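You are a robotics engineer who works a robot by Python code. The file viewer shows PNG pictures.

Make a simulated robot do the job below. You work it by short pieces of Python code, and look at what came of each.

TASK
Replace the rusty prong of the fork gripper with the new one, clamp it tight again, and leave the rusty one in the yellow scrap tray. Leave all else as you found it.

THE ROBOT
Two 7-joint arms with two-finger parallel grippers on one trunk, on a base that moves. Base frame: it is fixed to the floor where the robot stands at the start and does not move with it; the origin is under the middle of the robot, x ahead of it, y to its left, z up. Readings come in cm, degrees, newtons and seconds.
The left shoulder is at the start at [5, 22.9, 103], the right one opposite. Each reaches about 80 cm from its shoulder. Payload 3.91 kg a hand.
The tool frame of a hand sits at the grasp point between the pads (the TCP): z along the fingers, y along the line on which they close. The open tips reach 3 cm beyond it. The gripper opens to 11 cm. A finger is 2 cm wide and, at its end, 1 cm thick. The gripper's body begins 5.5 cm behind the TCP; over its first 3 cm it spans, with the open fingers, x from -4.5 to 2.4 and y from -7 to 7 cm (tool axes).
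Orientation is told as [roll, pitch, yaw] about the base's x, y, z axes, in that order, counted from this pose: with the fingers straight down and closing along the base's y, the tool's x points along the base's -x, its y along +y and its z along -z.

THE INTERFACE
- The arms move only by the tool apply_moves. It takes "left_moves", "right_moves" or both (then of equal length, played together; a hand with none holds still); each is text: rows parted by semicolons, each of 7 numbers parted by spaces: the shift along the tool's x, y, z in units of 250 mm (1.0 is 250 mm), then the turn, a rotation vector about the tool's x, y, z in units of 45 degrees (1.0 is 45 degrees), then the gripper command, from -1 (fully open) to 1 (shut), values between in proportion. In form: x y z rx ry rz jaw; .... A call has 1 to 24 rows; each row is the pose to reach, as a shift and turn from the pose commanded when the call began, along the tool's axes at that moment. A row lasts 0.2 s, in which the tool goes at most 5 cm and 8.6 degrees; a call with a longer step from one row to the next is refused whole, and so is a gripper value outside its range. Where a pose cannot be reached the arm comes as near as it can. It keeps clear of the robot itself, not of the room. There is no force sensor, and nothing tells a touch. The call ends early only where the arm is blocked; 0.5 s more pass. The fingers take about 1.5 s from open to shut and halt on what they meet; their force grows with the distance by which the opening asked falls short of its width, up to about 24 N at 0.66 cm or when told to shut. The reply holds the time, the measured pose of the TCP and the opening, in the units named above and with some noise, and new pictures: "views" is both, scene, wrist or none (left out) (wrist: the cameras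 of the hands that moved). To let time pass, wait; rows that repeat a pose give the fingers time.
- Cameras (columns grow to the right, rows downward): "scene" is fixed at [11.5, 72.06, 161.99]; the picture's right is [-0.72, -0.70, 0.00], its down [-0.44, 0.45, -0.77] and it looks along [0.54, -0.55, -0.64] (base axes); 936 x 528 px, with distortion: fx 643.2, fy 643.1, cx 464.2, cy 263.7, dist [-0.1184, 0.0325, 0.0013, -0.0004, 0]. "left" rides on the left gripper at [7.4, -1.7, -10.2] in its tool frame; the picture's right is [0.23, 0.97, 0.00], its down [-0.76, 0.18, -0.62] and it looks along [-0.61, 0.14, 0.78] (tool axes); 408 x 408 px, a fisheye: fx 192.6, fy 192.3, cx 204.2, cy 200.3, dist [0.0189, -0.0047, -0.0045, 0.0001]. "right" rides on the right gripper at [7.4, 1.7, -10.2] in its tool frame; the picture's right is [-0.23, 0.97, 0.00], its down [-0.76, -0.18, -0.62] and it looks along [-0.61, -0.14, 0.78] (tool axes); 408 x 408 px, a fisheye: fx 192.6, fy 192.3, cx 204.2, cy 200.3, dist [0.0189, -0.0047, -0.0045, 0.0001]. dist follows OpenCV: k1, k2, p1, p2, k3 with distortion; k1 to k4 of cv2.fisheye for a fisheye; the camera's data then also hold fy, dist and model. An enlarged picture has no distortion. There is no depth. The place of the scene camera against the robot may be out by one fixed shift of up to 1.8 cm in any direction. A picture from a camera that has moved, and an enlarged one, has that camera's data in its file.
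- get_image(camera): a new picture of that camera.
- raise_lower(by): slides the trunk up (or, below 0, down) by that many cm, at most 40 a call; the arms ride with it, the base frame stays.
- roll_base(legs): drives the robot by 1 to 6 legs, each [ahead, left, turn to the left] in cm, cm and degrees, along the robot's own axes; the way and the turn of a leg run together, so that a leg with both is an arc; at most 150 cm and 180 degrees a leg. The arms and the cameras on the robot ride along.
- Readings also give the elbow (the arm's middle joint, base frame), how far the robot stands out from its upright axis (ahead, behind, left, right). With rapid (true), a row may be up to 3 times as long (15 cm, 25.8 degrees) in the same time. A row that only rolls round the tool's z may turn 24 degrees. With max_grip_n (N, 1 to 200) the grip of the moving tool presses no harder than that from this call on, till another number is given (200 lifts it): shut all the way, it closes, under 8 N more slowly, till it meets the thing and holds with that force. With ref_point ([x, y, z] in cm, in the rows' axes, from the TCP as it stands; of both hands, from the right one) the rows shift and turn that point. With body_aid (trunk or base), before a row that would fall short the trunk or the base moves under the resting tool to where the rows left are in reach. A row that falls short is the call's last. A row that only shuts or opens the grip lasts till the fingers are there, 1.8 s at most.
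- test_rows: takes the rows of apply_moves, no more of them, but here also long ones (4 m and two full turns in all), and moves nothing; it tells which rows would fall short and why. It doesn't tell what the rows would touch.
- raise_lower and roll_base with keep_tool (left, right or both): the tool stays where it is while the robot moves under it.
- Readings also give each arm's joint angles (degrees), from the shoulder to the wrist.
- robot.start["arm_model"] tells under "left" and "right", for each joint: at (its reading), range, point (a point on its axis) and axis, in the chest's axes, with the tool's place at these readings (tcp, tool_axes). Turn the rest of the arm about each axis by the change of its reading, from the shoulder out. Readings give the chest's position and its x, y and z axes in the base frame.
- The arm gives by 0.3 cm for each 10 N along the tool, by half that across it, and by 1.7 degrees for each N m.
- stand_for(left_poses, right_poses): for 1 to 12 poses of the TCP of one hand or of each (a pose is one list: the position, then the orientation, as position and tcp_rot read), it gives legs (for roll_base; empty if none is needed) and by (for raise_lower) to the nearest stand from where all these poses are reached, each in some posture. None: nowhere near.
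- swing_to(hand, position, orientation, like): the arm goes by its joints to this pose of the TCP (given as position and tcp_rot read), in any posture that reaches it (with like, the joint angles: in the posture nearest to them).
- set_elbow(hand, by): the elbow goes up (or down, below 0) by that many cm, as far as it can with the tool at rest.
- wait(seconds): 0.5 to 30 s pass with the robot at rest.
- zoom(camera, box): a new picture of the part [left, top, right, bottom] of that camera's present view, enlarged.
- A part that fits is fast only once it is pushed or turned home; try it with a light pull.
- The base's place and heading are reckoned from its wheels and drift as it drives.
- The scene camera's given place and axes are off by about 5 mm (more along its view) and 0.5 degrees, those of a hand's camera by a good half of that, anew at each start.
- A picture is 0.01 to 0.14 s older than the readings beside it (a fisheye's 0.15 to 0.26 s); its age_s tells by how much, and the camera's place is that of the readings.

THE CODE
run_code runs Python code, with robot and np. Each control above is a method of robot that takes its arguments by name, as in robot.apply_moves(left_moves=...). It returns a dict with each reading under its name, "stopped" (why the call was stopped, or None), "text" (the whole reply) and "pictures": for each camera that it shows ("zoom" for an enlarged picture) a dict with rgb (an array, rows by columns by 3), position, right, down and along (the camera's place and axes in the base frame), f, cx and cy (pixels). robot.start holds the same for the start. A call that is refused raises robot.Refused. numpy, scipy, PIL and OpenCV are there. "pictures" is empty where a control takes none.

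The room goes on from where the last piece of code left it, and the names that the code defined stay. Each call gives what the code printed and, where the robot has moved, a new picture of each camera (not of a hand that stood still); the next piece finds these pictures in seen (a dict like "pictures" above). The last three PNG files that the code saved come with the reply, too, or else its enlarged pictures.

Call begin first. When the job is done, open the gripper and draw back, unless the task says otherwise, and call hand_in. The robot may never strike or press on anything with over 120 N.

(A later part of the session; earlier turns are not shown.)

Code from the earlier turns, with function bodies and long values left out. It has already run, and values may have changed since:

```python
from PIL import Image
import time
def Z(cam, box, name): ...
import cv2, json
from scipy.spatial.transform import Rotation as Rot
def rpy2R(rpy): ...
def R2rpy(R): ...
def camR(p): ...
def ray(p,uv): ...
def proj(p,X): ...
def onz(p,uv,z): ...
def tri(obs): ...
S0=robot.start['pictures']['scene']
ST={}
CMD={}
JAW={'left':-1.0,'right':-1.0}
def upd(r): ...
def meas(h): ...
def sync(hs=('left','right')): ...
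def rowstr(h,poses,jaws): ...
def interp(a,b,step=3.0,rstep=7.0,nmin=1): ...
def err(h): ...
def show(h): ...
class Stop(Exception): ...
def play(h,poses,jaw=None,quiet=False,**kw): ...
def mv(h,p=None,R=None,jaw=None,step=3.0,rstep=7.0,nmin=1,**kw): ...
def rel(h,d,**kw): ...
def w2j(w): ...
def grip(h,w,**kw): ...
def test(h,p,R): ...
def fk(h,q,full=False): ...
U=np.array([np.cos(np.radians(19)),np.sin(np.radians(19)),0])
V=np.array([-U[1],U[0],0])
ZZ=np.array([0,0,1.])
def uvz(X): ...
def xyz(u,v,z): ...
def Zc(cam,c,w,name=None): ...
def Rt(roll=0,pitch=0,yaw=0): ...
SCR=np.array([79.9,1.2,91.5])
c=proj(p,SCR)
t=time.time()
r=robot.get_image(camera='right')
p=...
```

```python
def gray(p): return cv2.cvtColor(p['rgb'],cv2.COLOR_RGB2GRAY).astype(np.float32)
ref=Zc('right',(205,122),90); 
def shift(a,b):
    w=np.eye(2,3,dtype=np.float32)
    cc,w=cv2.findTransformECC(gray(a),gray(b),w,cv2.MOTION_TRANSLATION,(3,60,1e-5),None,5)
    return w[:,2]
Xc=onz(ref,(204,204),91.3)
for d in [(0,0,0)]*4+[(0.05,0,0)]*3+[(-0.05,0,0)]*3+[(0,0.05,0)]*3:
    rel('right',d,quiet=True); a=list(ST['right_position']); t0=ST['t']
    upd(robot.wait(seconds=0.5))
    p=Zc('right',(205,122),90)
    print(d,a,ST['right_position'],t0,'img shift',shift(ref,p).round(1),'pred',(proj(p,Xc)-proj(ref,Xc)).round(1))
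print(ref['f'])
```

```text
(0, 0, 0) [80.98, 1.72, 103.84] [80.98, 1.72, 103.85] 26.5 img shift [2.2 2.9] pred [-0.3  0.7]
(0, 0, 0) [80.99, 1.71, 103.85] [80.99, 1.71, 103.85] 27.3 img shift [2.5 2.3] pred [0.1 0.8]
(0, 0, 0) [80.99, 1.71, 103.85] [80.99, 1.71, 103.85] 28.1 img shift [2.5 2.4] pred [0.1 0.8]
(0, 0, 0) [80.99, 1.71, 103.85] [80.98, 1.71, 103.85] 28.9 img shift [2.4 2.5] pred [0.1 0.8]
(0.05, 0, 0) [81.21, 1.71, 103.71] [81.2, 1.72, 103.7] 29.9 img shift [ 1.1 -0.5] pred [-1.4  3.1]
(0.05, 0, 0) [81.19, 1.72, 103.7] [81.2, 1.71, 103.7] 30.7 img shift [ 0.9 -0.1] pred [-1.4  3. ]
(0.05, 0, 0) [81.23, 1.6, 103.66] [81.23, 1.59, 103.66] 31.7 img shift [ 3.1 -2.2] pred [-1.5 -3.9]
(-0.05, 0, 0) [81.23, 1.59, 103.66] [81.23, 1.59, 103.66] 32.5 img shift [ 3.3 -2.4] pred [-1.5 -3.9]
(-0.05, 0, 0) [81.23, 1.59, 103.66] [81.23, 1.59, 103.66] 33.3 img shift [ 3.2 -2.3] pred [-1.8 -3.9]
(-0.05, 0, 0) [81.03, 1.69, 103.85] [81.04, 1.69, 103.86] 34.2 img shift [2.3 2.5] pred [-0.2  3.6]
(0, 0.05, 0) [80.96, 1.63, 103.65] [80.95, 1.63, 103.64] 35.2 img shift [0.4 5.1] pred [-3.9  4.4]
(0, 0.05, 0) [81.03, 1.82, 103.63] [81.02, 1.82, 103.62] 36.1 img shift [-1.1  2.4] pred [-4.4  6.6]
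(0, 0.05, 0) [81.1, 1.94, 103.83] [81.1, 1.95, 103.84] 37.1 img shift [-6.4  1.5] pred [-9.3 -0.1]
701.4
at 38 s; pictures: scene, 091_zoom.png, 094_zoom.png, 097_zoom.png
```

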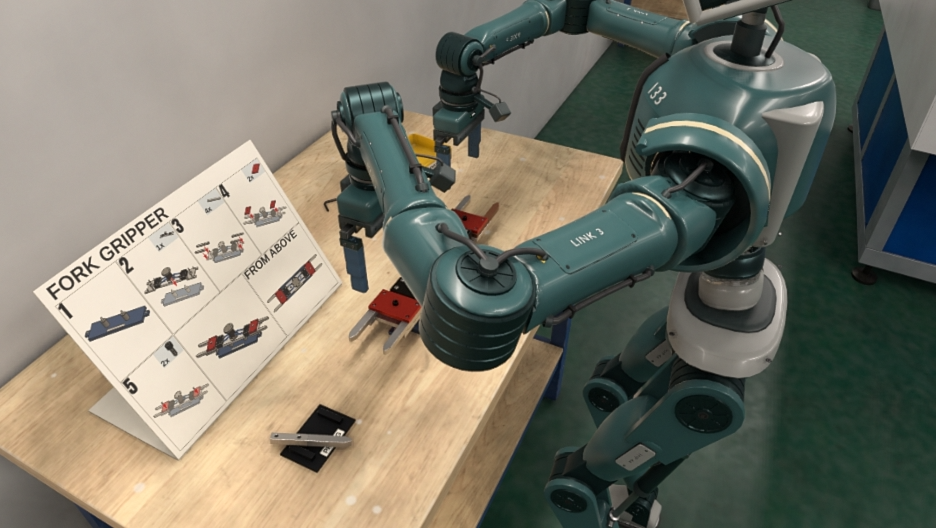

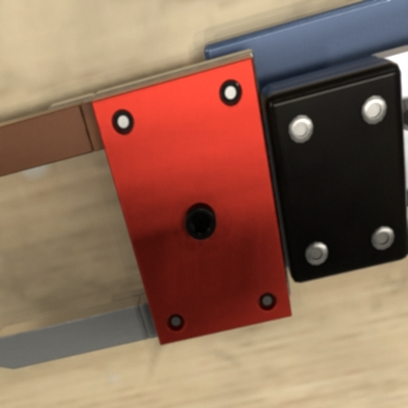

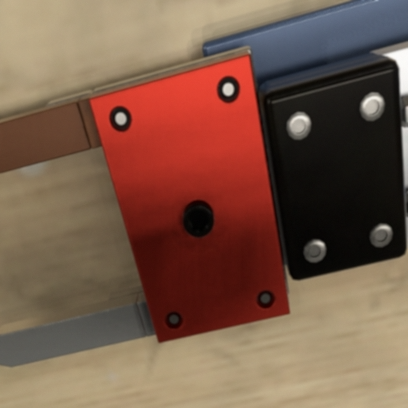

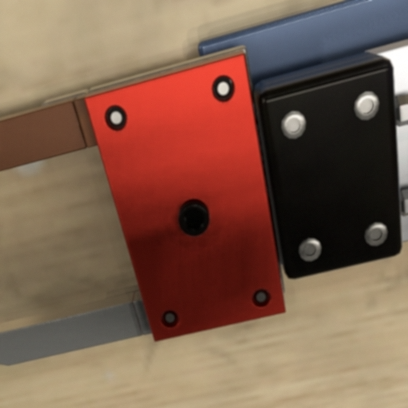

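```python
RAWC={}
def nomT(h,p):
    pos,R=meas(h); return R.T@(np.array(p['position'])-pos), R.T@camR(p)
for h in('left','right'):
    p=robot.get_image(camera=h)['pictures'][h]; print(h,nomT(h,p)); RAWC[h]=p
def orth(M):
    u,s,vt=np.linalg.svd(M);return u@vt
CAM={}
for h,sg in(('left',1),('right',-1)):
    al=np.array([-0.607,0.141*sg,0.782]);ri=np.array([0.226*sg,0.974,0]);dn=np.cross(al,ri)
    CAM[h]=(np.array([7.4,-1.7*sg,-10.2]),orth(np.array([ri,dn,al]).T)); print(CAM[h])
def campose(h,pose=None):
    pos,R=CMD[h] if pose is None else pose
    t,Rc=CAM[h]; M=R@Rc
    return dict(position=pos+R@t,right=M[:,0],down=M[:,1],along=M[:,2])
def fish(h,pose=None):
    d={k:v for k,v in RAWC[h].items() if k!='rgb'}; d.update(campose(h,pose)); return d
def look(h,X,size,name=None):
    """zoom of camera h on world point X, 'size' cm wide; camera pose from commanded pose + calibration"""
    if h=='scene':
        c=proj(SC,X); w=size*643/np.linalg.norm(X-SC['position'])
        p=dict(Zc('scene',c,w,name)); 
        for k in('position','right','down','along'): p[k]=SC[k]
        return p
    f=fish(h); c=proj(f,X); w=size*192.6/np.linalg.norm(X-f['position'])
    p=dict(Zc(h,c,w,name)); p.update(campose(h)); p['cmd']=CMD[h]; p['meas']=meas(h); p['h']=h
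    return p
SC={k:v for k,v in S0.items() if k!='rgb'}
def rect(p,C,size,res=0.02,ax=None):
    a,b=(V*-1,U*-1) if ax is None else ax   # image right = -V, image down = -U
    n=int(size/res); g=(np.arange(n)-(n-1)/2)*res
    X=C[None,None,:]+g[None,:,None]*a+g[:,None,None]*b
    c=(X-p['position'])@camR(p)
    mx=(p['cx']+p['f']*c[...,0]/c[...,2]).astype(np.float32);my=(p['cy']+p.get('fy',p['f'])*c[...,1]/c[...,2]).astype(np.float32)
    return cv2.remap(p['rgb'],mx,my,cv2.INTER_CUBIC)
def save(name,ims,cols=None):
    ims=[i['rgb'] if isinstance(i,dict) else i for i in ims]
    H=max(i.shape[0] for i in ims);W=max(i.shape[1] for i in ims);cols=cols or len(ims)
    rows=(len(ims)+cols-1)//cols;o=np.zeros((rows*H,cols*W,3),np.uint8)
    for k,i in enumerate(ims):
        if i.ndim==2: i=np.dstack([i]*3)
        o[k//cols*H:k//cols*H+i.shape[0],k%cols*W:k%cols*W+i.shape[1]]=i
    Image.fromarray(o).save(name)
CV={'right':[],'left':[]}
ERR={'right':[],'left':[]}
su=uvz(SCR);print(su)
for (du,dv,z,ro,pi,ya) in [(0,0,104,0,0,0),(0,0,98,0,0,0),(0,-2,100,0,0,30),(0,-2,102,0,0,60),(0,-2,103,0,0,-35),(0,-3,104,0,0,-70),(6,-1,106,0,15,0),(-3,0,100,0,-20,0),(0,-5,103,20,0,0),(0,2,106,-15,0,0),(0,0,104,0,0,0)]:
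    mv('right',xyz(su[0]+du,su[1]+dv,z),Rt(ro,pi,ya)); robot.wait(seconds=0.5)
    ERR['right'].append(np.r_[err('right')]); CV['right'].append(look('right',SCR,12))
print(np.mean(ERR['right'],0),np.std(ERR['right'],0))
save('z1.png',[rect(p,SCR,12,0.04) for p in CV['right']],4)
```

```text
left (array([  7.313,  -1.761, -10.317]), array([[ 0.226, -0.762, -0.607],
       [ 0.974,  0.175,  0.143],
       [-0.003, -0.624,  0.782]]))
right (array([  7.441,   1.656, -10.103]), array([[-0.229, -0.761, -0.607],
       [ 0.973, -0.181, -0.14 ],
       [-0.003, -0.622,  0.783]]))
(array([  7.4,  -1.7, -10.2]), array([[ 0.226, -0.762, -0.607],
       [ 0.974,  0.177,  0.141],
       [-0.   , -0.623,  0.782]]))
(array([  7.4,   1.7, -10.2]), array([[-0.226, -0.762, -0.607],
       [ 0.974, -0.177, -0.141],
       [ 0.   , -0.623,  0.782]]))
[ 75.938 -24.878  91.5  ]
right pos [80.11, 1.11, 104.18] rot [0.1, 0.0, 18.9] w 11.01 err [ 0.21 -0.09  0.18] [ 0.1  0.  -0.1] q [94.5, 21.6, -93.4, 97.2, -86.1, 87.7, -104.5]
right pos [80.03, 0.88, 97.99] rot [-0.1, 0.1, 19.1] w 11.01 err [ 0.13 -0.32 -0.01] [-0.1  0.1  0.1] q [89.1, 21.3, -98.2, 96.7, -91.8, 81.7, -104.5]
right pos [80.7, -0.99, 100.08] rot [0.2, -0.1, 49.2] w 11.01 err [ 0.15 -0.3   0.08] [0.2 0.1 0.2] q [91.0, 25.2, -96.7, 99.5, -90.1, 83.4, -136.0]
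right pos [80.67, -0.8, 102.02] rot [-0.2, -0.1, 79.5] w 11.01 err [ 0.12 -0.11  0.02] [ 0.1 -0.2  0.5] q [92.5, 25.2, -95.0, 99.8, -88.6, 85.7, -166.0]
right pos [80.76, -0.87, 103.23] rot [-0.1, 0.1, -16.1] w 11.01 err [ 0.21 -0.18  0.23] [-0.1  0.1 -0.1] q [95.8, 24.9, -96.2, 99.4, -85.3, 85.5, -70.9]
right pos [80.98, -1.84, 104.11] rot [-0.1, 0.0, -51.1] w 11.01 err [ 0.1  -0.2   0.11] [-0.1  0.1 -0.1] q [96.5, 26.8, -96.7, 100.6, -84.8, 85.3, -36.7]
right pos [86.06, 2.18, 106.16] rot [0.0, 15.0, 19.4] w 11.01 err [ 0.16 -0.03  0.16] [0.  0.  0.4] q [92.4, 13.1, -89.8, 67.2, -75.9, 100.5, -125.0]
right pos [77.08, 0.06, 100.05] rot [0.2, -20.0, 19.1] w 11.01 err [ 0.02 -0.16  0.05] [0.2 0.1 0.2] q [93.3, 23.9, -101.6, 117.6, -112.3, 81.2, -83.1]
right pos [81.57, -3.67, 103.08] rot [20.4, -0.4, 19.3] w 11.01 err [ 0.04 -0.14  0.08] [ 0.5 -0.2  0.3] q [88.4, 42.0, -90.2, 107.3, -82.9, 70.6, -116.6]
right pos [79.4, 2.97, 106.15] rot [-15.3, -0.2, 19.3] w 11.01 err [ 0.15 -0.12  0.15] [-0.2 -0.3  0.3] q [101.1, 8.7, -99.2, 87.8, -82.2, 97.9, -102.7]
right pos [80.11, 1.05, 104.4] rot [-0.1, -0.3, 19.3] w 11.01 err [ 0.21 -0.15  0.4 ] [ 0.  -0.3  0.3] q [96.4, 21.7, -95.8, 97.9, -84.9, 85.7, -104.5]
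[ 0.136 -0.164  0.132  0.052 -0.057  0.179] [0.062 0.082 0.109 0.188 0.163 0.199]
at 60 s; pictures: scene, right, z1.png
```

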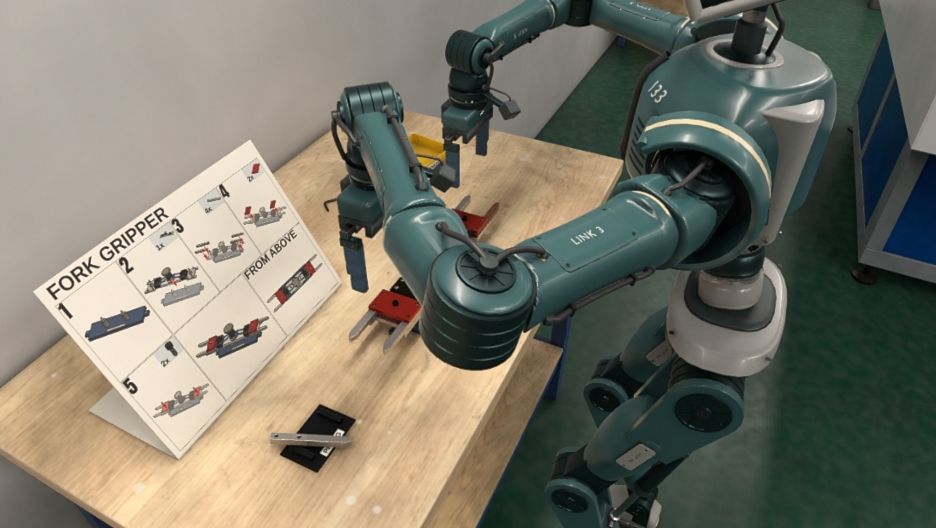

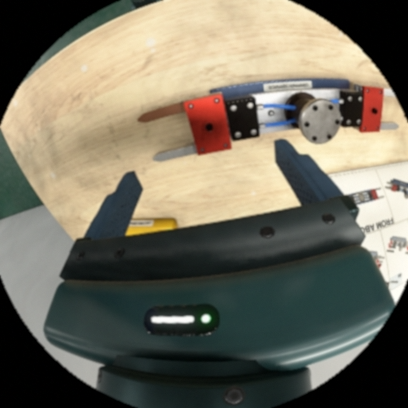

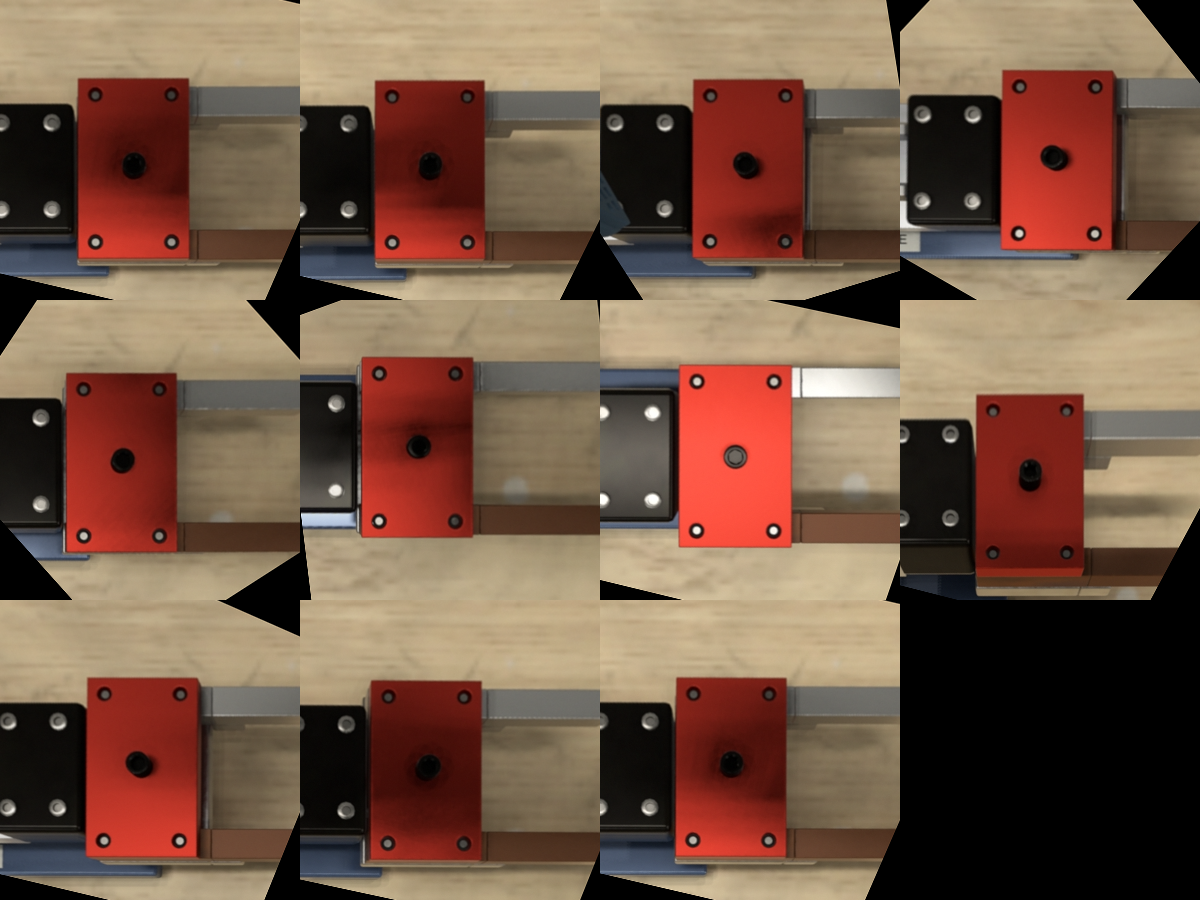

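```python
from scipy import ndimage as ndi, optimize as opt
def r2w(C,size,res,xy):
    n=int(size/res); return C-V*(xy[0]-(n-1)/2)*res-U*(xy[1]-(n-1)/2)*res
def circ(g,c0,r,search,sign=1):
    gs=ndi.gaussian_filter(g,1.0); th=np.linspace(0,2*np.pi,48,endpoint=False); cs,sn=np.cos(th),np.sin(th)
    def sc(x):
        o=ndi.map_coordinates(gs,[x[1]+(x[2]+2.5)*sn,x[0]+(x[2]+2.5)*cs],order=1);i=ndi.map_coordinates(gs,[x[1]+(x[2]-2.5)*sn,x[0]+(x[2]-2.5)*cs],order=1)
        d=sign*(o-i); return -np.mean(np.sign(d)*np.sqrt(np.abs(d)+1e-9))
    best=min(((sc((c0[0]+a,c0[1]+b,r)),a,b) for a in range(-search,search+1,2) for b in range(-search,search+1,2)))
    o=opt.minimize(sc,[c0[0]+best[1],c0[1]+best[2],r],method='Nelder-Mead',options=dict(initial_simplex=np.array([c0[0]+best[1],c0[1]+best[2],r])+np.vstack([np.zeros(3),np.eye(3)]),xatol=0.02))
    return o.x,-o.fun
def holes(p,C,dbg=None):
    im=rect(p,C,12,0.015); f=im.astype(float)
    m=(f[...,0]>2.2*f[...,1]+5)&(f[...,0]>35); m=ndi.binary_opening(m,iterations=3)
    lab,n=ndi.label(m); k=np.argmax(ndi.sum(m,lab,range(1,n+1)))+1; m=ndi.binary_fill_holes(lab==k)
    cy,cx=ndi.center_of_mass(m); g=np.log(np.clip(f[...,0]-f[...,1],0,None)+8); out=[]
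    for su_,sv_ in((-1,-1),(-1,1),(1,-1),(1,1)):
        x,s=circ(g,(cx-sv_*1.52/0.015,cy-su_*2.95/0.015),0.26/0.015,24)
        out.append(proj(p,r2w(C,12,0.015,x))); cv2.circle(im,(int(round(x[0])),int(round(x[1]))),int(x[2]),(0,255,0),1)
    if dbg is not None: dbg.append(cv2.resize(im[100:700,150:600],None,fx=0.5,fy=0.5,interpolation=cv2.INTER_AREA))
    return np.array(out)
CMD['right']=(CMD['right'][0]+np.mean(ERR['right'],0)[:3],CMD['right'][1])
for p in CV['right']: p['cmd']=(p['cmd'][0]+np.mean(ERR['right'],0)[:3],p['cmd'][1])
mv('right',xyz(70,-52,108),Rt())
mv('left',xyz(su[0],su[1]+10,110),Rt())
for (du,dv,z,ro,pi,ya) in [(0,0,107,0,0,0),(0,-1,99,0,0,0),(0,-2,102,0,0,30),(0,-2,103,0,0,60),(0,-1,105,0,0,-35),(0,-3,106,0,0,-70),(4,-1,106,0,15,0),(-3,-1,101,0,-20,0),(0,-5,104,15,0,0),(0,2,107,-15,0,0),(0,0,107,0,0,0)]:
    mv('left',xyz(su[0]+du,su[1]+dv,z),Rt(ro,pi,ya)); robot.wait(seconds=0.5)
    ERR['left'].append(np.r_[err('left')]); CV['left'].append(look('left',SCR,12))
print(np.mean(ERR['left'],0),np.std(ERR['left'],0))
CMD['left']=(CMD['left'][0]+np.mean(ERR['left'],0)[:3],CMD['left'][1])
for p in CV['left']: p['cmd']=(p['cmd'][0]+np.mean(ERR['left'],0)[:3],p['cmd'][1])
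dbg=[]
for h in CV:
    for p in CV[h]: p['holes']=holes(p,SCR,dbg)
save('z1.png',dbg,6)
```

```text
right pos [83.22, -26.25, 107.84] rot [0.0, -0.3, 19.3] w 11.01 err [ 0.1   0.13 -0.16] [ 0.1 -0.3  0.3] q [100.2, 72.0, -93.7, 119.9, -84.5, 93.5, -132.4]
left pos [76.62, 10.36, 109.78] rot [0.0, 0.1, 19.1] w 11.02 err [-0.02 -0.3  -0.22] [-0.   0.1  0.1] q [100.3, 24.9, -91.8, 98.9, 99.6, -91.2, 74.0]
left pos [79.93, 1.09, 106.87] rot [0.0, 0.0, 19.1] w 11.02 err [ 0.03 -0.11 -0.13] [ 0.  -0.   0.1] q [97.6, 7.4, -93.6, 86.2, 97.7, -88.1, 78.4]
left pos [79.98, 0.08, 98.61] rot [-0.1, 0.0, 19.1] w 11.02 err [-0.25 -0.17 -0.39] [-0.1 -0.   0.1] q [90.9, 5.5, -99.5, 85.1, 91.7, -80.7, 79.4]
left pos [80.34, -0.86, 101.66] rot [0.1, -0.1, 48.7] w 11.02 err [-0.21 -0.17 -0.34] [ 0.1  0.  -0.3] q [94.0, 3.7, -98.5, 83.5, 94.9, -82.3, 108.9]
left pos [80.47, -0.8, 102.79] rot [0.1, 0.1, 78.7] w 11.02 err [-0.08 -0.11 -0.21] [-0.1  0.1 -0.3] q [94.7, 3.7, -97.5, 83.3, 95.6, -83.6, 138.8]
left pos [79.97, 0.11, 104.85] rot [0.2, -0.1, -16.0] w 11.02 err [-0.26 -0.14 -0.15] [ 0.2 -0.2  0. ] q [94.0, 5.9, -93.2, 85.3, 94.1, -87.6, 44.2]
left pos [80.7, -1.96, 105.78] rot [0.1, 0.3, -51.3] w 11.02 err [-0.18 -0.32 -0.22] [ 0.3  0.1 -0.3] q [93.8, 2.0, -91.7, 81.3, 93.9, -89.2, 8.9]
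left pos [83.89, 1.41, 105.72] rot [0.2, 14.9, 19.0] w 11.02 err [-0.12 -0.15 -0.28] [ 0.2 -0.  -0.1] q [91.0, -1.5, -90.4, 58.8, 104.0, -97.6, 61.2]
left pos [77.13, -0.96, 100.84] rot [-0.1, -20.0, 18.5] w 11.02 err [-0.26 -0.24 -0.16] [-0.1 -0.  -0.5] q [96.9, 5.9, -104.2, 104.7, 73.2, -78.6, 101.6]
left pos [81.19, -3.67, 103.88] rot [15.1, 0.2, 18.7] w 11.02 err [-0.34 -0.14 -0.12] [ 0.   0.2 -0.3] q [95.7, -11.8, -99.3, 65.9, 96.0, -97.5, 76.4]
left pos [79.13, 2.96, 106.84] rot [-15.2, -0.2, 18.8] w 11.02 err [-0.12 -0.13 -0.16] [-0.1 -0.3 -0.2] q [92.0, 20.3, -88.7, 97.0, 95.5, -77.1, 76.1]
left pos [79.75, 0.92, 106.63] rot [0.3, -0.2, 18.7] w 11.02 err [-0.15 -0.28 -0.37] [ 0.3 -0.1 -0.3] q [95.8, 7.5, -93.4, 86.8, 95.6, -87.9, 78.7]
[-0.175 -0.179 -0.23   0.074 -0.012 -0.19 ] [0.097 0.068 0.095 0.16  0.125 0.191]
at 88 s; pictures: scene, right, left, z1.png
```

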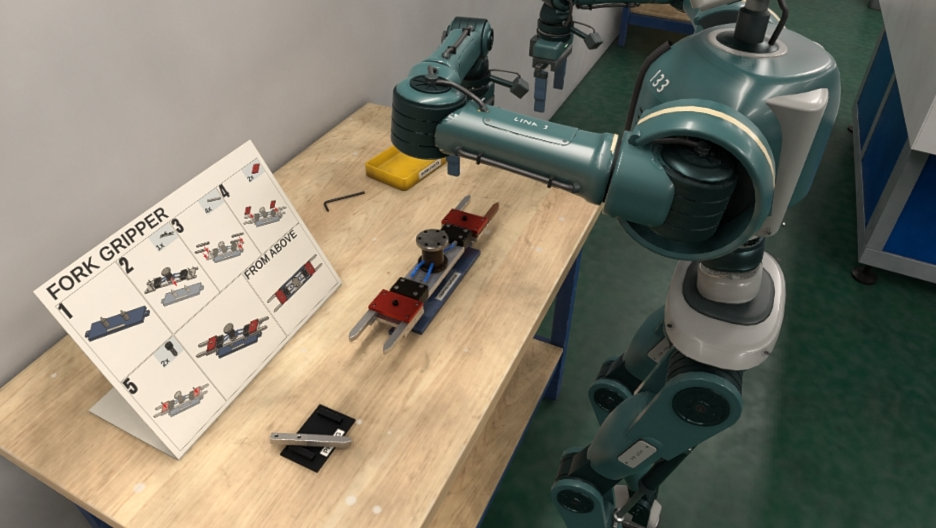

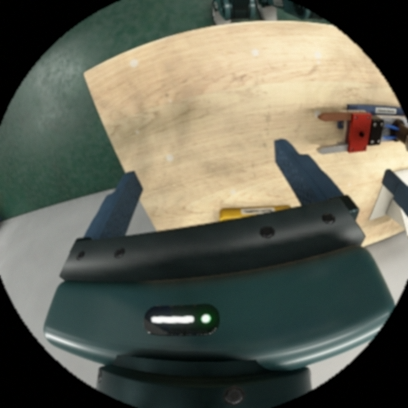

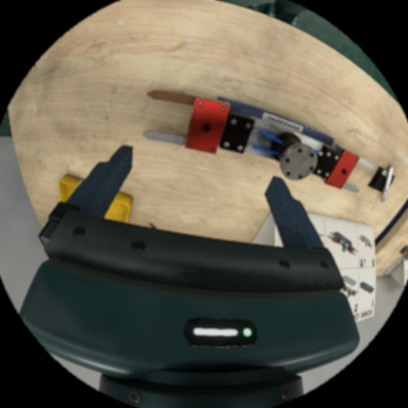

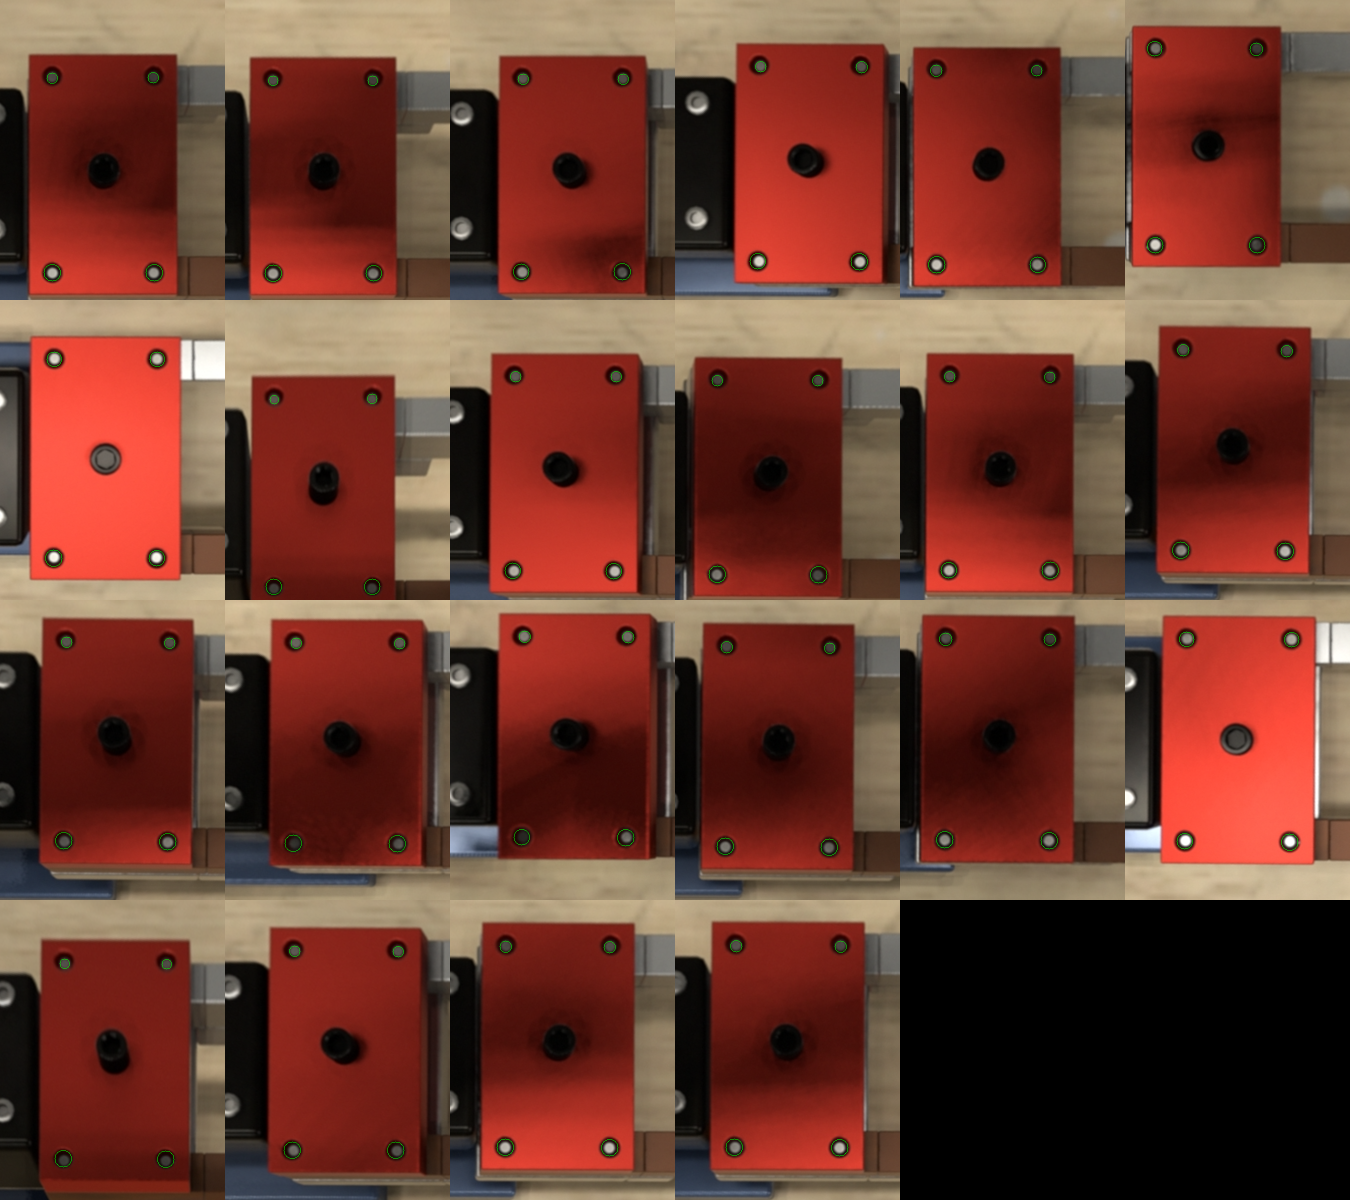

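```python
def holes(p,C,dbg=None):
    im=rect(p,C,12,0.015); f=im.astype(float)
    m=(f[...,0]>2.2*f[...,1]+5)&(f[...,0]>35); m=ndi.binary_opening(m,iterations=3)
    lab,n=ndi.label(m); k=np.argmax(ndi.sum(m,lab,range(1,n+1)))+1; m=ndi.binary_fill_holes(lab==k)
    cy,cx=ndi.center_of_mass(m); g=np.log(f[...,1]+f[...,2]+20); out=[]
    for su_,sv_ in((-1,-1),(-1,1),(1,-1),(1,1)):
        x,s=circ(g,(cx-sv_*1.52/0.015,cy-su_*2.95/0.015),0.135/0.015,24,-1)
        out.append(proj(p,r2w(C,12,0.015,x))); cv2.circle(im,(int(round(x[0])),int(round(x[1]))),int(x[2]),(0,255,0),1)
    if dbg is not None: dbg.append(cv2.resize(im[100:750,150:600],None,fx=0.4,fy=0.4,interpolation=cv2.INTER_AREA))
    return np.array(out)
dbg=[]
for h in CV:
    for p in CV[h]: p['holes']=holes(p,SCR,dbg)
save('z1.png',dbg,8)
CAM0=dict(CAM)
def model(x):
    C=x[:3];a=x[3];du,dv=x[4],x[5]
    Ua=np.array([np.cos(a),np.sin(a),0]);Va=np.array([-Ua[1],Ua[0],0])
    return np.array([C+s1*du*Ua+s2*dv*Va for s1,s2 in((-1,-1),(-1,1),(1,-1),(1,1))])
def camfrom(x,h):
    o=6 if h=='right' else 12
    return CAM0[h][0]+x[o:o+3],CAM0[h][1]@Rot.from_rotvec(x[o+3:o+6]).as_matrix()
def res(x,wp,wr,prior=True):
    P=model(x);out=[]
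    for h in CV:
        t,Rc=camfrom(x,h)
        for p in CV[h]:
            pos=p['cmd'][0]*(1-wp)+p['meas'][0]*wp
            R=Rot.from_rotvec(wr*Rot.from_matrix(p['meas'][1]@p['cmd'][1].T).as_rotvec()).as_matrix()@p['cmd'][1]
            c=(P-(pos+R@t))@(R@Rc)
            e=(np.c_[p['cx']+p['f']*c[:,0]/c[:,2],p['cy']+p['f']*c[:,1]/c[:,2]]-p['holes'])*c[:,2:3]/p['f']
            m=e.mean(0); out+=list(m)+list(((e-m)*3).ravel())
    if prior: out+=list(x[6:9]*0.05/0.3)+list(x[9:12]*0.05/0.006)+list(x[12:15]*0.05/0.3)+list(x[15:18]*0.05/0.006)
    return np.array(out)
x0=np.r_[SCR,np.radians(19),2.95,1.52,np.zeros(12)]
for wp,wr in((0,0),(0,1),(0.5,1),(1,1),(0.5,0.5)):
    o=opt.least_squares(res,x0,args=(wp,wr),loss='soft_l1',f_scale=0.1); e=res(o.x,wp,wr,False).reshape(-1,10)
    print(wp,wr,'rms mean',np.sqrt((e[:,:2]**2).mean()).round(3),'shape',np.sqrt((e[:,2:]**2).mean()).round(3)/3,uvz(o.x[:3]),np.degrees(o.x[3]).round(2),o.x[4:6],'\n   ',o.x[6:9],np.degrees(o.x[9:12]),o.x[12:15],np.degrees(o.x[15:18]))
```

```text
0 0 rms mean 0.055 shape 0.008666666666666666 [ 76.259 -24.513  90.507] 18.76 [3.079 1.588] 
    [-0.622 -0.141  0.056] [-0.013  0.019  0.161] [-0.217  0.116  0.34 ] [-0.227 -0.102 -0.181]
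0 1 rms mean 0.063 shape 0.008666666666666666 [ 76.286 -24.493  90.603] 18.67 [3.079 1.589] 
    [-0.708 -0.16  -0.075] [ 0.215 -0.046  0.433] [-0.248  0.089  0.246] [-0.203 -0.011 -0.247]
0.5 1 rms mean 0.063 shape 0.007666666666666666 [ 76.273 -24.468  90.521] 18.67 [3.103 1.602] 
    [-0.678 -0.073 -0.188] [ 0.259 -0.178  0.348] [-0.217  0.099  0.118] [-0.067  0.003 -0.244]
1 1 rms mean 0.085 shape 0.008666666666666666 [ 76.255 -24.444  90.413] 18.7 [3.128 1.615] 
    [-0.628 -0.008 -0.275] [ 0.276 -0.261  0.251] [-0.175  0.113  0.008] [ 0.048  0.032 -0.273]
0.5 0.5 rms mean 0.057 shape 0.006333333333333333 [ 76.26  -24.478  90.476] 18.71 [3.104 1.602] 
    [-0.633 -0.065 -0.133] [ 0.15  -0.149  0.216] [-0.201  0.111  0.152] [-0.076 -0.04  -0.204]
at 88 s; pictures: z1.png
```

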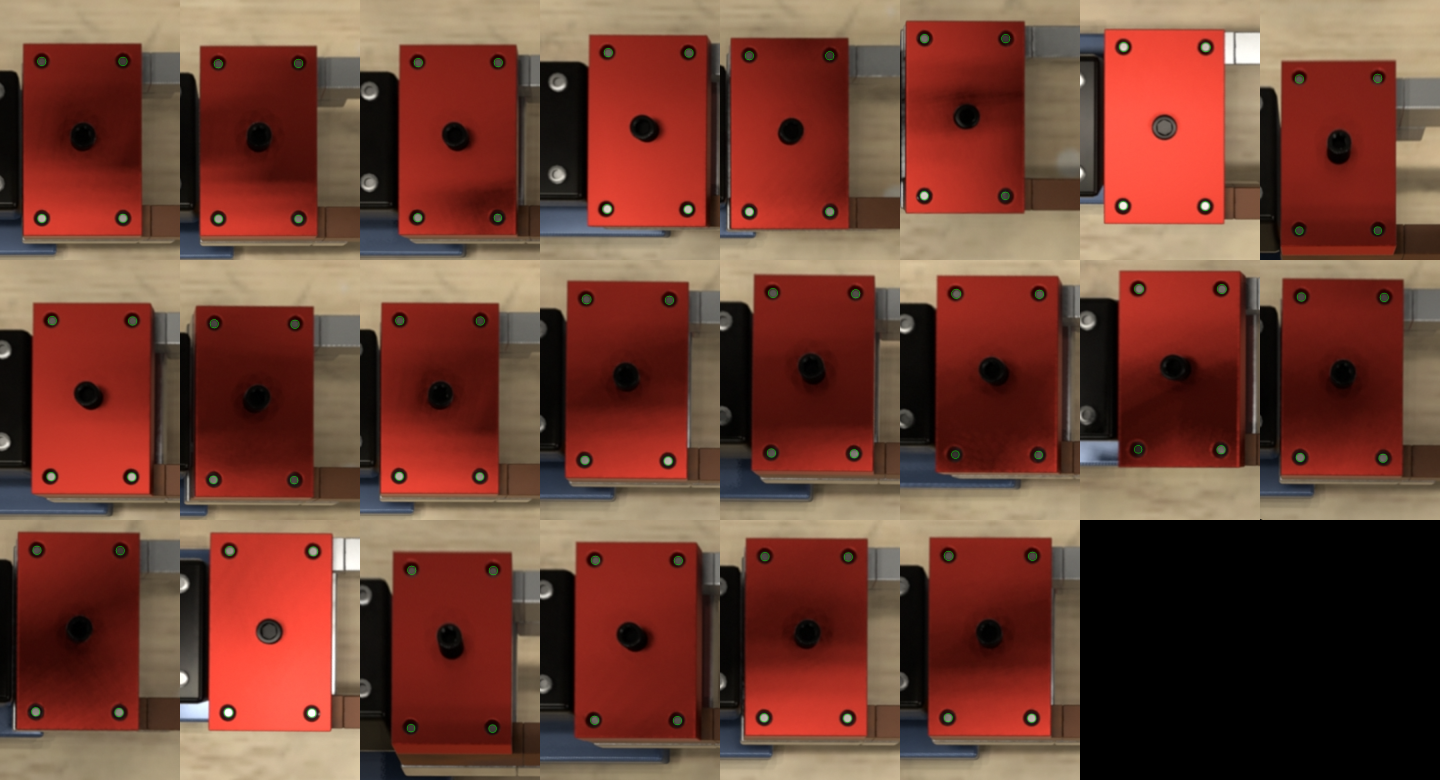

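```python
def res2(x):
    return np.r_[res(x,0.3,0.3),(x[4]-3.1)*20,(x[5]-1.6)*20]
o=opt.least_squares(res2,x0,loss='soft_l1',f_scale=0.1);XB=o.x
print(uvz(XB[:3]),np.degrees(XB[3]),XB[6:9],XB[12:15])
for h in CV: CAM[h]=camfrom(XB,h)
PC=XB[:3].copy(); PA=np.degrees(XB[3])
FU=np.array([np.cos(XB[3]),np.sin(XB[3]),0]);FV=np.array([-FU[1],FU[0],0])
def F(u,v,z): return PC+FU*u+FV*v+ZZ*z     # fork frame: origin screw axis at pin-top height
def Fi(X): d=X-PC; return np.array([d@FU,d@FV,d[2]])
def Rf(roll=0,pitch=0,yaw=0): return rpy2R([roll,pitch,yaw+PA])
def blend(h,w=0.3):
    c,m=CMD[h],meas(h)
    return c[0]*(1-w)+m[0]*w, Rot.from_rotvec(w*Rot.from_matrix(m[1]@c[1].T).as_rotvec()).as_matrix()@c[1]
def look(h,X,size,name=None,w=0.3):
    X=np.array(X,float)
    if h=='scene':
        c=proj(SC,X); wd=size*643/np.linalg.norm(X-SC['position'])
        p=dict(Zc('scene',c,wd,name)); 
        for k in('position','right','down','along'): p[k]=SC[k]
        return p
    po=blend(h,w); f=fish(h,po); c=proj(f,X); wd=size*192.6/np.linalg.norm(X-f['position'])
    p=dict(Zc(h,c,wd,name)); p.update(campose(h,po)); p['cmd']=CMD[h]; p['meas']=meas(h); p['pose']=po; p['h']=h
    return p
def mark(p,pts,col=(0,255,0),im=None,lines=None,s=2):
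    im=cv2.resize(p['rgb'],None,fx=s,fy=s,interpolation=cv2.INTER_CUBIC) if im is None else im
    q=[(proj(p,X)+0.5)*s-0.5 for X in pts]
    if lines is None:
        for a in q: cv2.drawMarker(im,(int(round(a[0])),int(round(a[1]))),col,cv2.MARKER_CROSS,9,1)
    else:
        for i,j in lines: cv2.line(im,tuple(int(round(x*16)) for x in q[i]),tuple(int(round(x*16)) for x in q[j]),col,1,cv2.LINE_AA,4)
    return im
def tp(h,x,y,z,pose=None):
    p,R=blend(h) if pose is None else pose; return p+R@np.array([x,y,z])
mv('left',F(0,0,8),Rf(0,0,0),jaw=w2j(3))
print(test('right',F(0,-12,5),Rf(0,-30,90)))
print(test('right',F(-3,-12,5),Rf(0,-35,60)))
```

```text
[ 76.261 -24.487  90.49 ] 18.724609988130148 [-0.619 -0.093 -0.103] [-0.2    0.11   0.178]
left pos [80.23, 1.66, 98.45] rot [0.4, 0.2, 18.2] w 3.58 err [ 0.15 -0.02 -0.04] [ 0.3  0.3 -0.5] q [87.5, 7.3, -98.2, 84.6, 88.4, -81.6, 76.8]
right hand would fall short: row 1 (row 1: joint 7 at its end (1 is at the shoulder); short by 10.4 cm and 47.0 degrees; another posture of the arm reaches the last pose; with body_aid the robot looks for a place from which the rows are in reach)
every row is in reach
at 89 s; pictures: scene, left
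```

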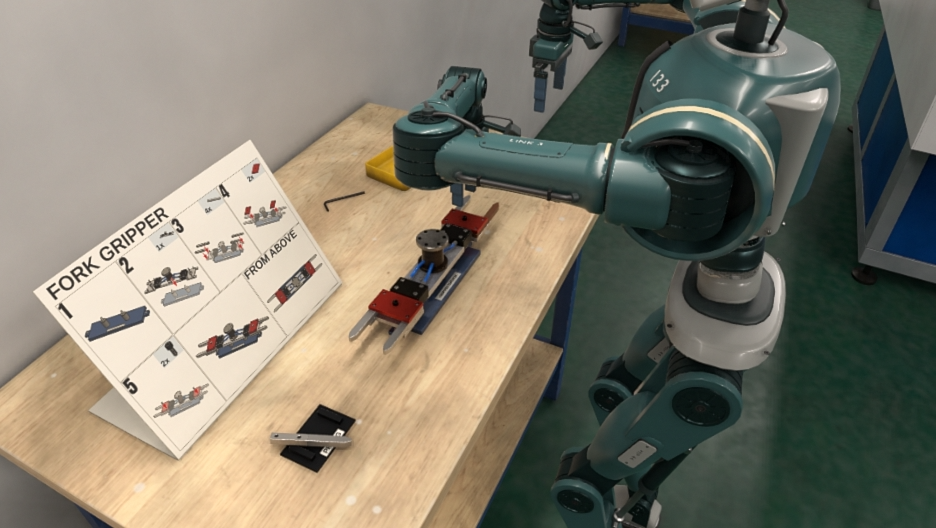

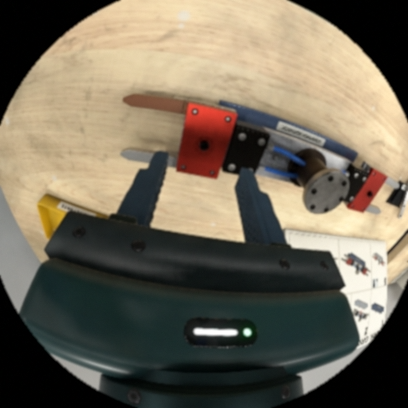

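```python
mv('right',F(-5,-18,6),Rf(0,-35,60))
robot.wait(seconds=0.5)
p=look('right',tp('left',0,0,0),14)
q=look('right',F(0,0,-1),12)
w=ST['left_gripper_width']; print(ST['left_gripper_width'])
w=3
pts=[tp('left',x,y,3) for y in(-w/2,w/2) for x in(-1,1)]
save('z1.png',[mark(p,pts),mark(q,[F(a*3.1,b*1.6,0) for a in(-1,1) for b in(-1,1)])])
p=look('left',tp('left',0,0,2),7)
s=look('scene',tp('left',0,0,2),20)
save('z2.png',[mark(p,pts,s=1.3),mark(s,pts+[F(a*3.1,b*1.6,0) for a in(-1,1) for b in(-1,1)],s=1)])
```

```text
right pos [81.7, -19.07, 98.93] rot [3.4, -27.4, 64.0] w 11.01 err [ 0.58 -2.09  2.44] [ -6.3   5.2 -12.9] q [81.0, 76.1, -98.5, 127.2, -102.5, 50.2, -173.2]
2.97
at 92 s; pictures: scene, right, left, z1.png, z2.png
```

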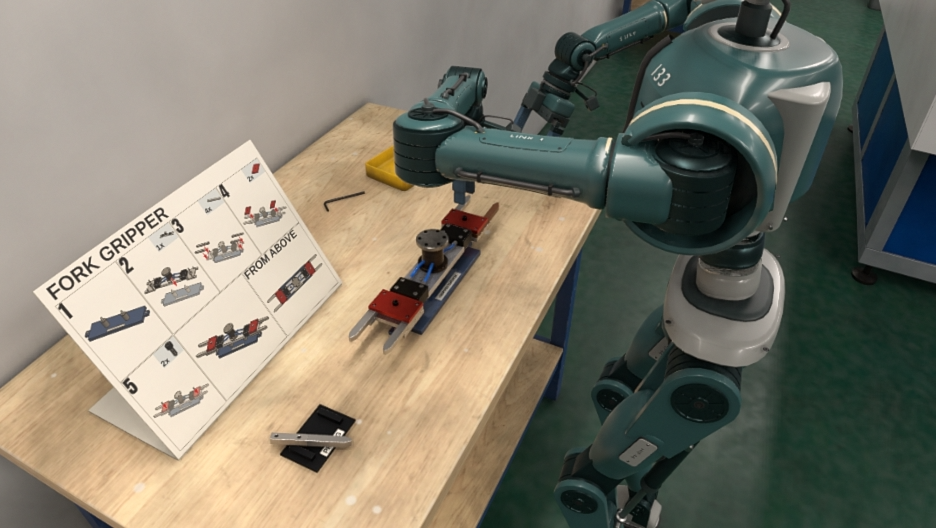

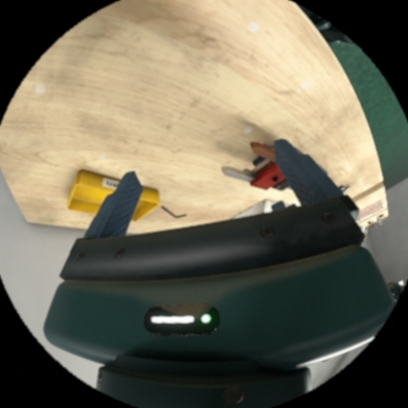

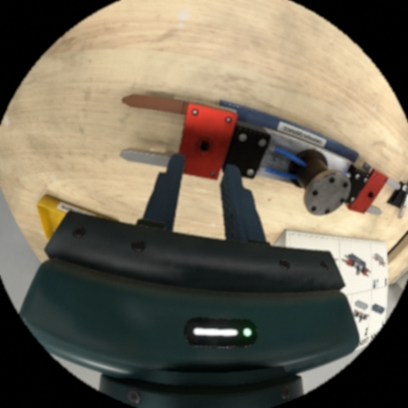

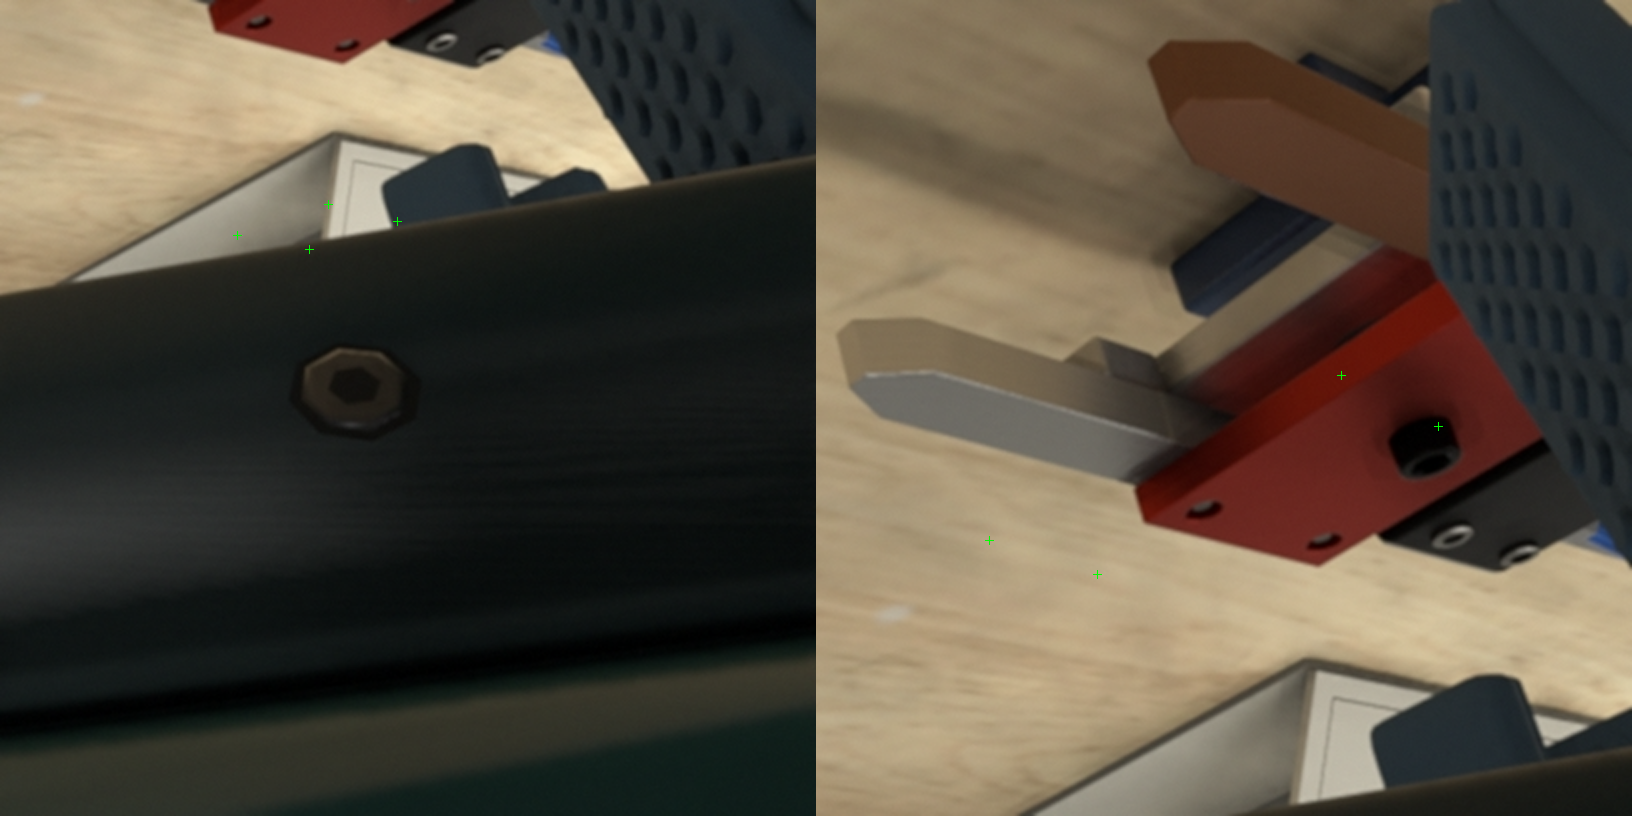

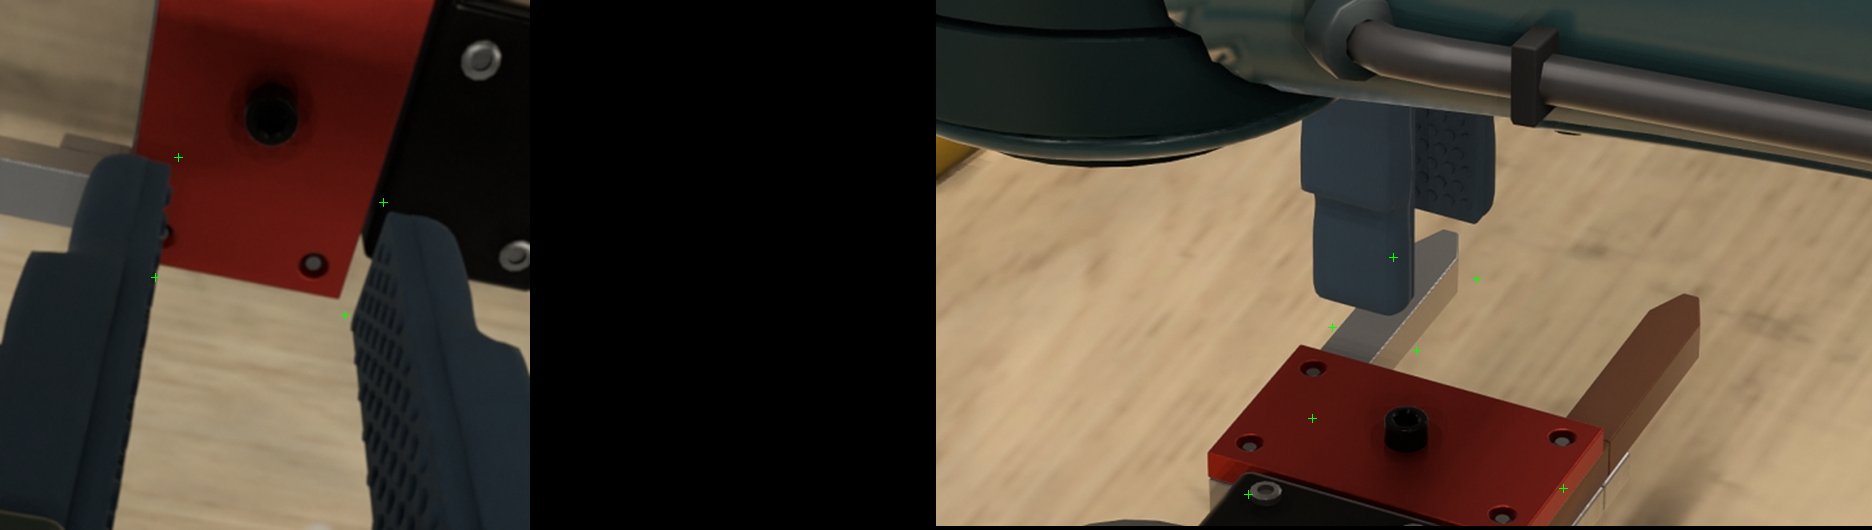

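```python
def play(h,poses,jaw=None,quiet=False,check=True,**kw):
    if jaw is not None: JAW[h]=jaw
    for i in range(0,len(poses),24):
        ch=poses[i:i+24]; rows=rowstr(h,ch,[JAW[h]]*len(ch))
        if check:
            t=robot.test_rows(**{h+'_moves':rows})['text']
            if 'every row is in reach' not in t: raise Stop('TEST: '+t)
        r=upd(robot.apply_moves(**{h+'_moves':rows},**kw))
        CMD[h]=ch[-1]
        extra=[l for l in r['text'].split('\n') if l.split(':')[0] not in ST]
        if r['stopped'] or any('short' in l for l in extra):
            print('STOPPED',extra); show(h); sync([h]); raise Stop(r['stopped'])
        if extra and not quiet: print(extra)
    if not quiet: show(h)
    return r
def resync(h,n=8,a=0.4):
    es=[];p0=CMD[h][0].copy()
    for i in range(n):
        d=np.array([[1,0,1],[0,1,0],[-1,0,1],[0,-1,0]][i%4])*a if i<n-1 else np.zeros(3)
        mv(h,p0+d,quiet=True,check=False); es.append(np.r_[err(h)])
    e=np.mean(es,0); CMD[h]=(CMD[h][0]+e[:3],Rot.from_rotvec(e[3:],degrees=True).as_matrix()@CMD[h][1]); print('resync',h,e.round(2))
def swing(h,p,R,like=None):
    kw={} if like is None else dict(like=[float(x) for x in like])
    r=upd(robot.swing_to(hand=h,position=[float(x) for x in p],orientation=[float(x) for x in R2rpy(R)],**kw)); CMD[h]=(np.array(p,float),R); show(h); print(r['stopped']); return r
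sync(['right'])
rel('right',[0,0,0]); 
mv('right',xyz(72,-52,112),Rt(0,0,10))
mv('left',xyz(72,5,110),Rt())
q=np.array(ST['right_joint angles']); like=q.copy(); like[4]+=180; like[5]*=-1; like[6]+=180
print(like)
swing('right',xyz(72,-52,112),Rt(0,0,10),like)
```

```text
right pos [81.68, -19.1, 99.12] rot [3.4, -27.2, 63.8] w 11.01 err [-0.02 -0.03  0.19] [-0.2  0.1 -0.2] q [81.1, 76.1, -98.5, 127.3, -102.4, 50.3, -173.1]
right pos [84.87, -25.51, 112.1] rot [-0.2, 0.0, 29.0] w 11.01 err [-0.14  0.22  0.1 ] [-0.2 -0.1  0. ] q [98.8, 68.3, -87.7, 114.5, -82.8, 98.3, -143.2]
left pos [66.45, 28.16, 110.05] rot [-0.1, -0.1, 18.7] w 2.97 err [ 0.   -0.01  0.05] [-0.1 -0.1 -0.3] q [99.4, 62.3, -92.2, 117.1, 96.6, -93.4, 54.7]
[ 98.8  68.1 -87.7 114.4  97.2 -98.3  36.8]
right pos [84.92, -25.82, 111.97] rot [-0.2, 0.1, 29.3] w 11.01 err [-0.09 -0.09 -0.03] [-0.2 -0.   0.3] q [77.4, 66.5, -62.3, 114.5, 92.0, -106.7, 36.8]
None
at 103 s; pictures: scene, right, left
```

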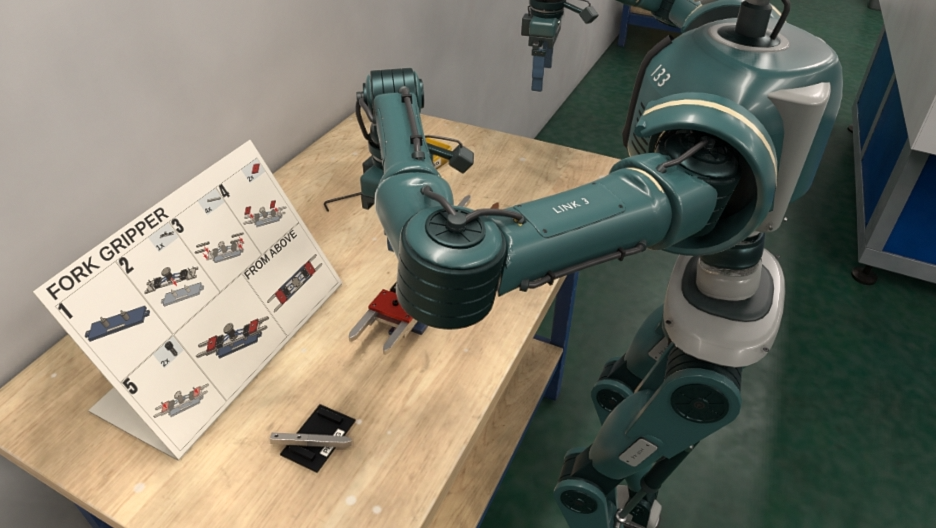

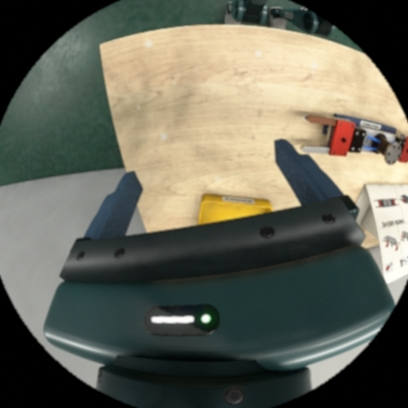

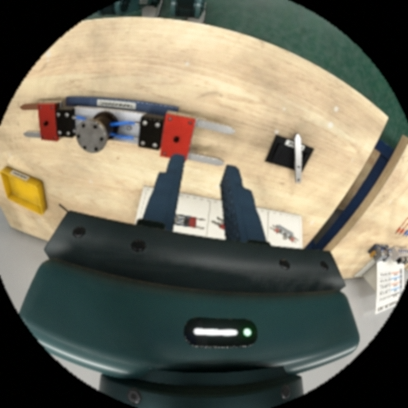

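```python
resync('right')
NP=xyz(75.5,25.8,86)
VW=[]
for (du,dv,z,ro,pi,ya) in [(3,1,99,0,0,23),(-6,-2,95,0,-25,23),(0,-4,96,0,-15,80)]:
    mv('left',xyz(75.5+du,25.8+dv,z),Rt(ro,pi,ya),jaw=w2j(8)); robot.wait(seconds=0.8)
    VW.append(look('left',NP,16))
save('z1.png',VW)
save('z2.png',[rect(p,NP,14,0.025) for p in VW])
```

```text
resync right [ 0.03  0.01 -0.04 -0.03 -0.07  0.26]
left pos [65.95, 50.9, 99.38] rot [0.3, -0.1, 41.8] w 8.04 err [0.45 0.   0.38] [ 0.3  0.1 -0.2] q [84.8, 70.3, -94.1, 81.3, 89.3, -80.8, 33.9]
left pos [58.23, 45.26, 94.94] rot [-0.1, -25.4, 42.0] w 8.04 err [ 0.26  0.13 -0.06] [ 0.2 -0.4 -0. ] q [74.5, 92.7, -100.0, 120.6, 52.2, -54.7, 65.5]
left pos [64.43, 45.49, 96.17] rot [0.2, -15.0, 98.9] w 8.04 err [0.14 0.3  0.17] [-0.   0.2 -0. ] q [76.3, 70.7, -91.0, 101.0, 68.7, -83.1, 113.5]
at 116 s; pictures: scene, left, z1.png, z2.png
```

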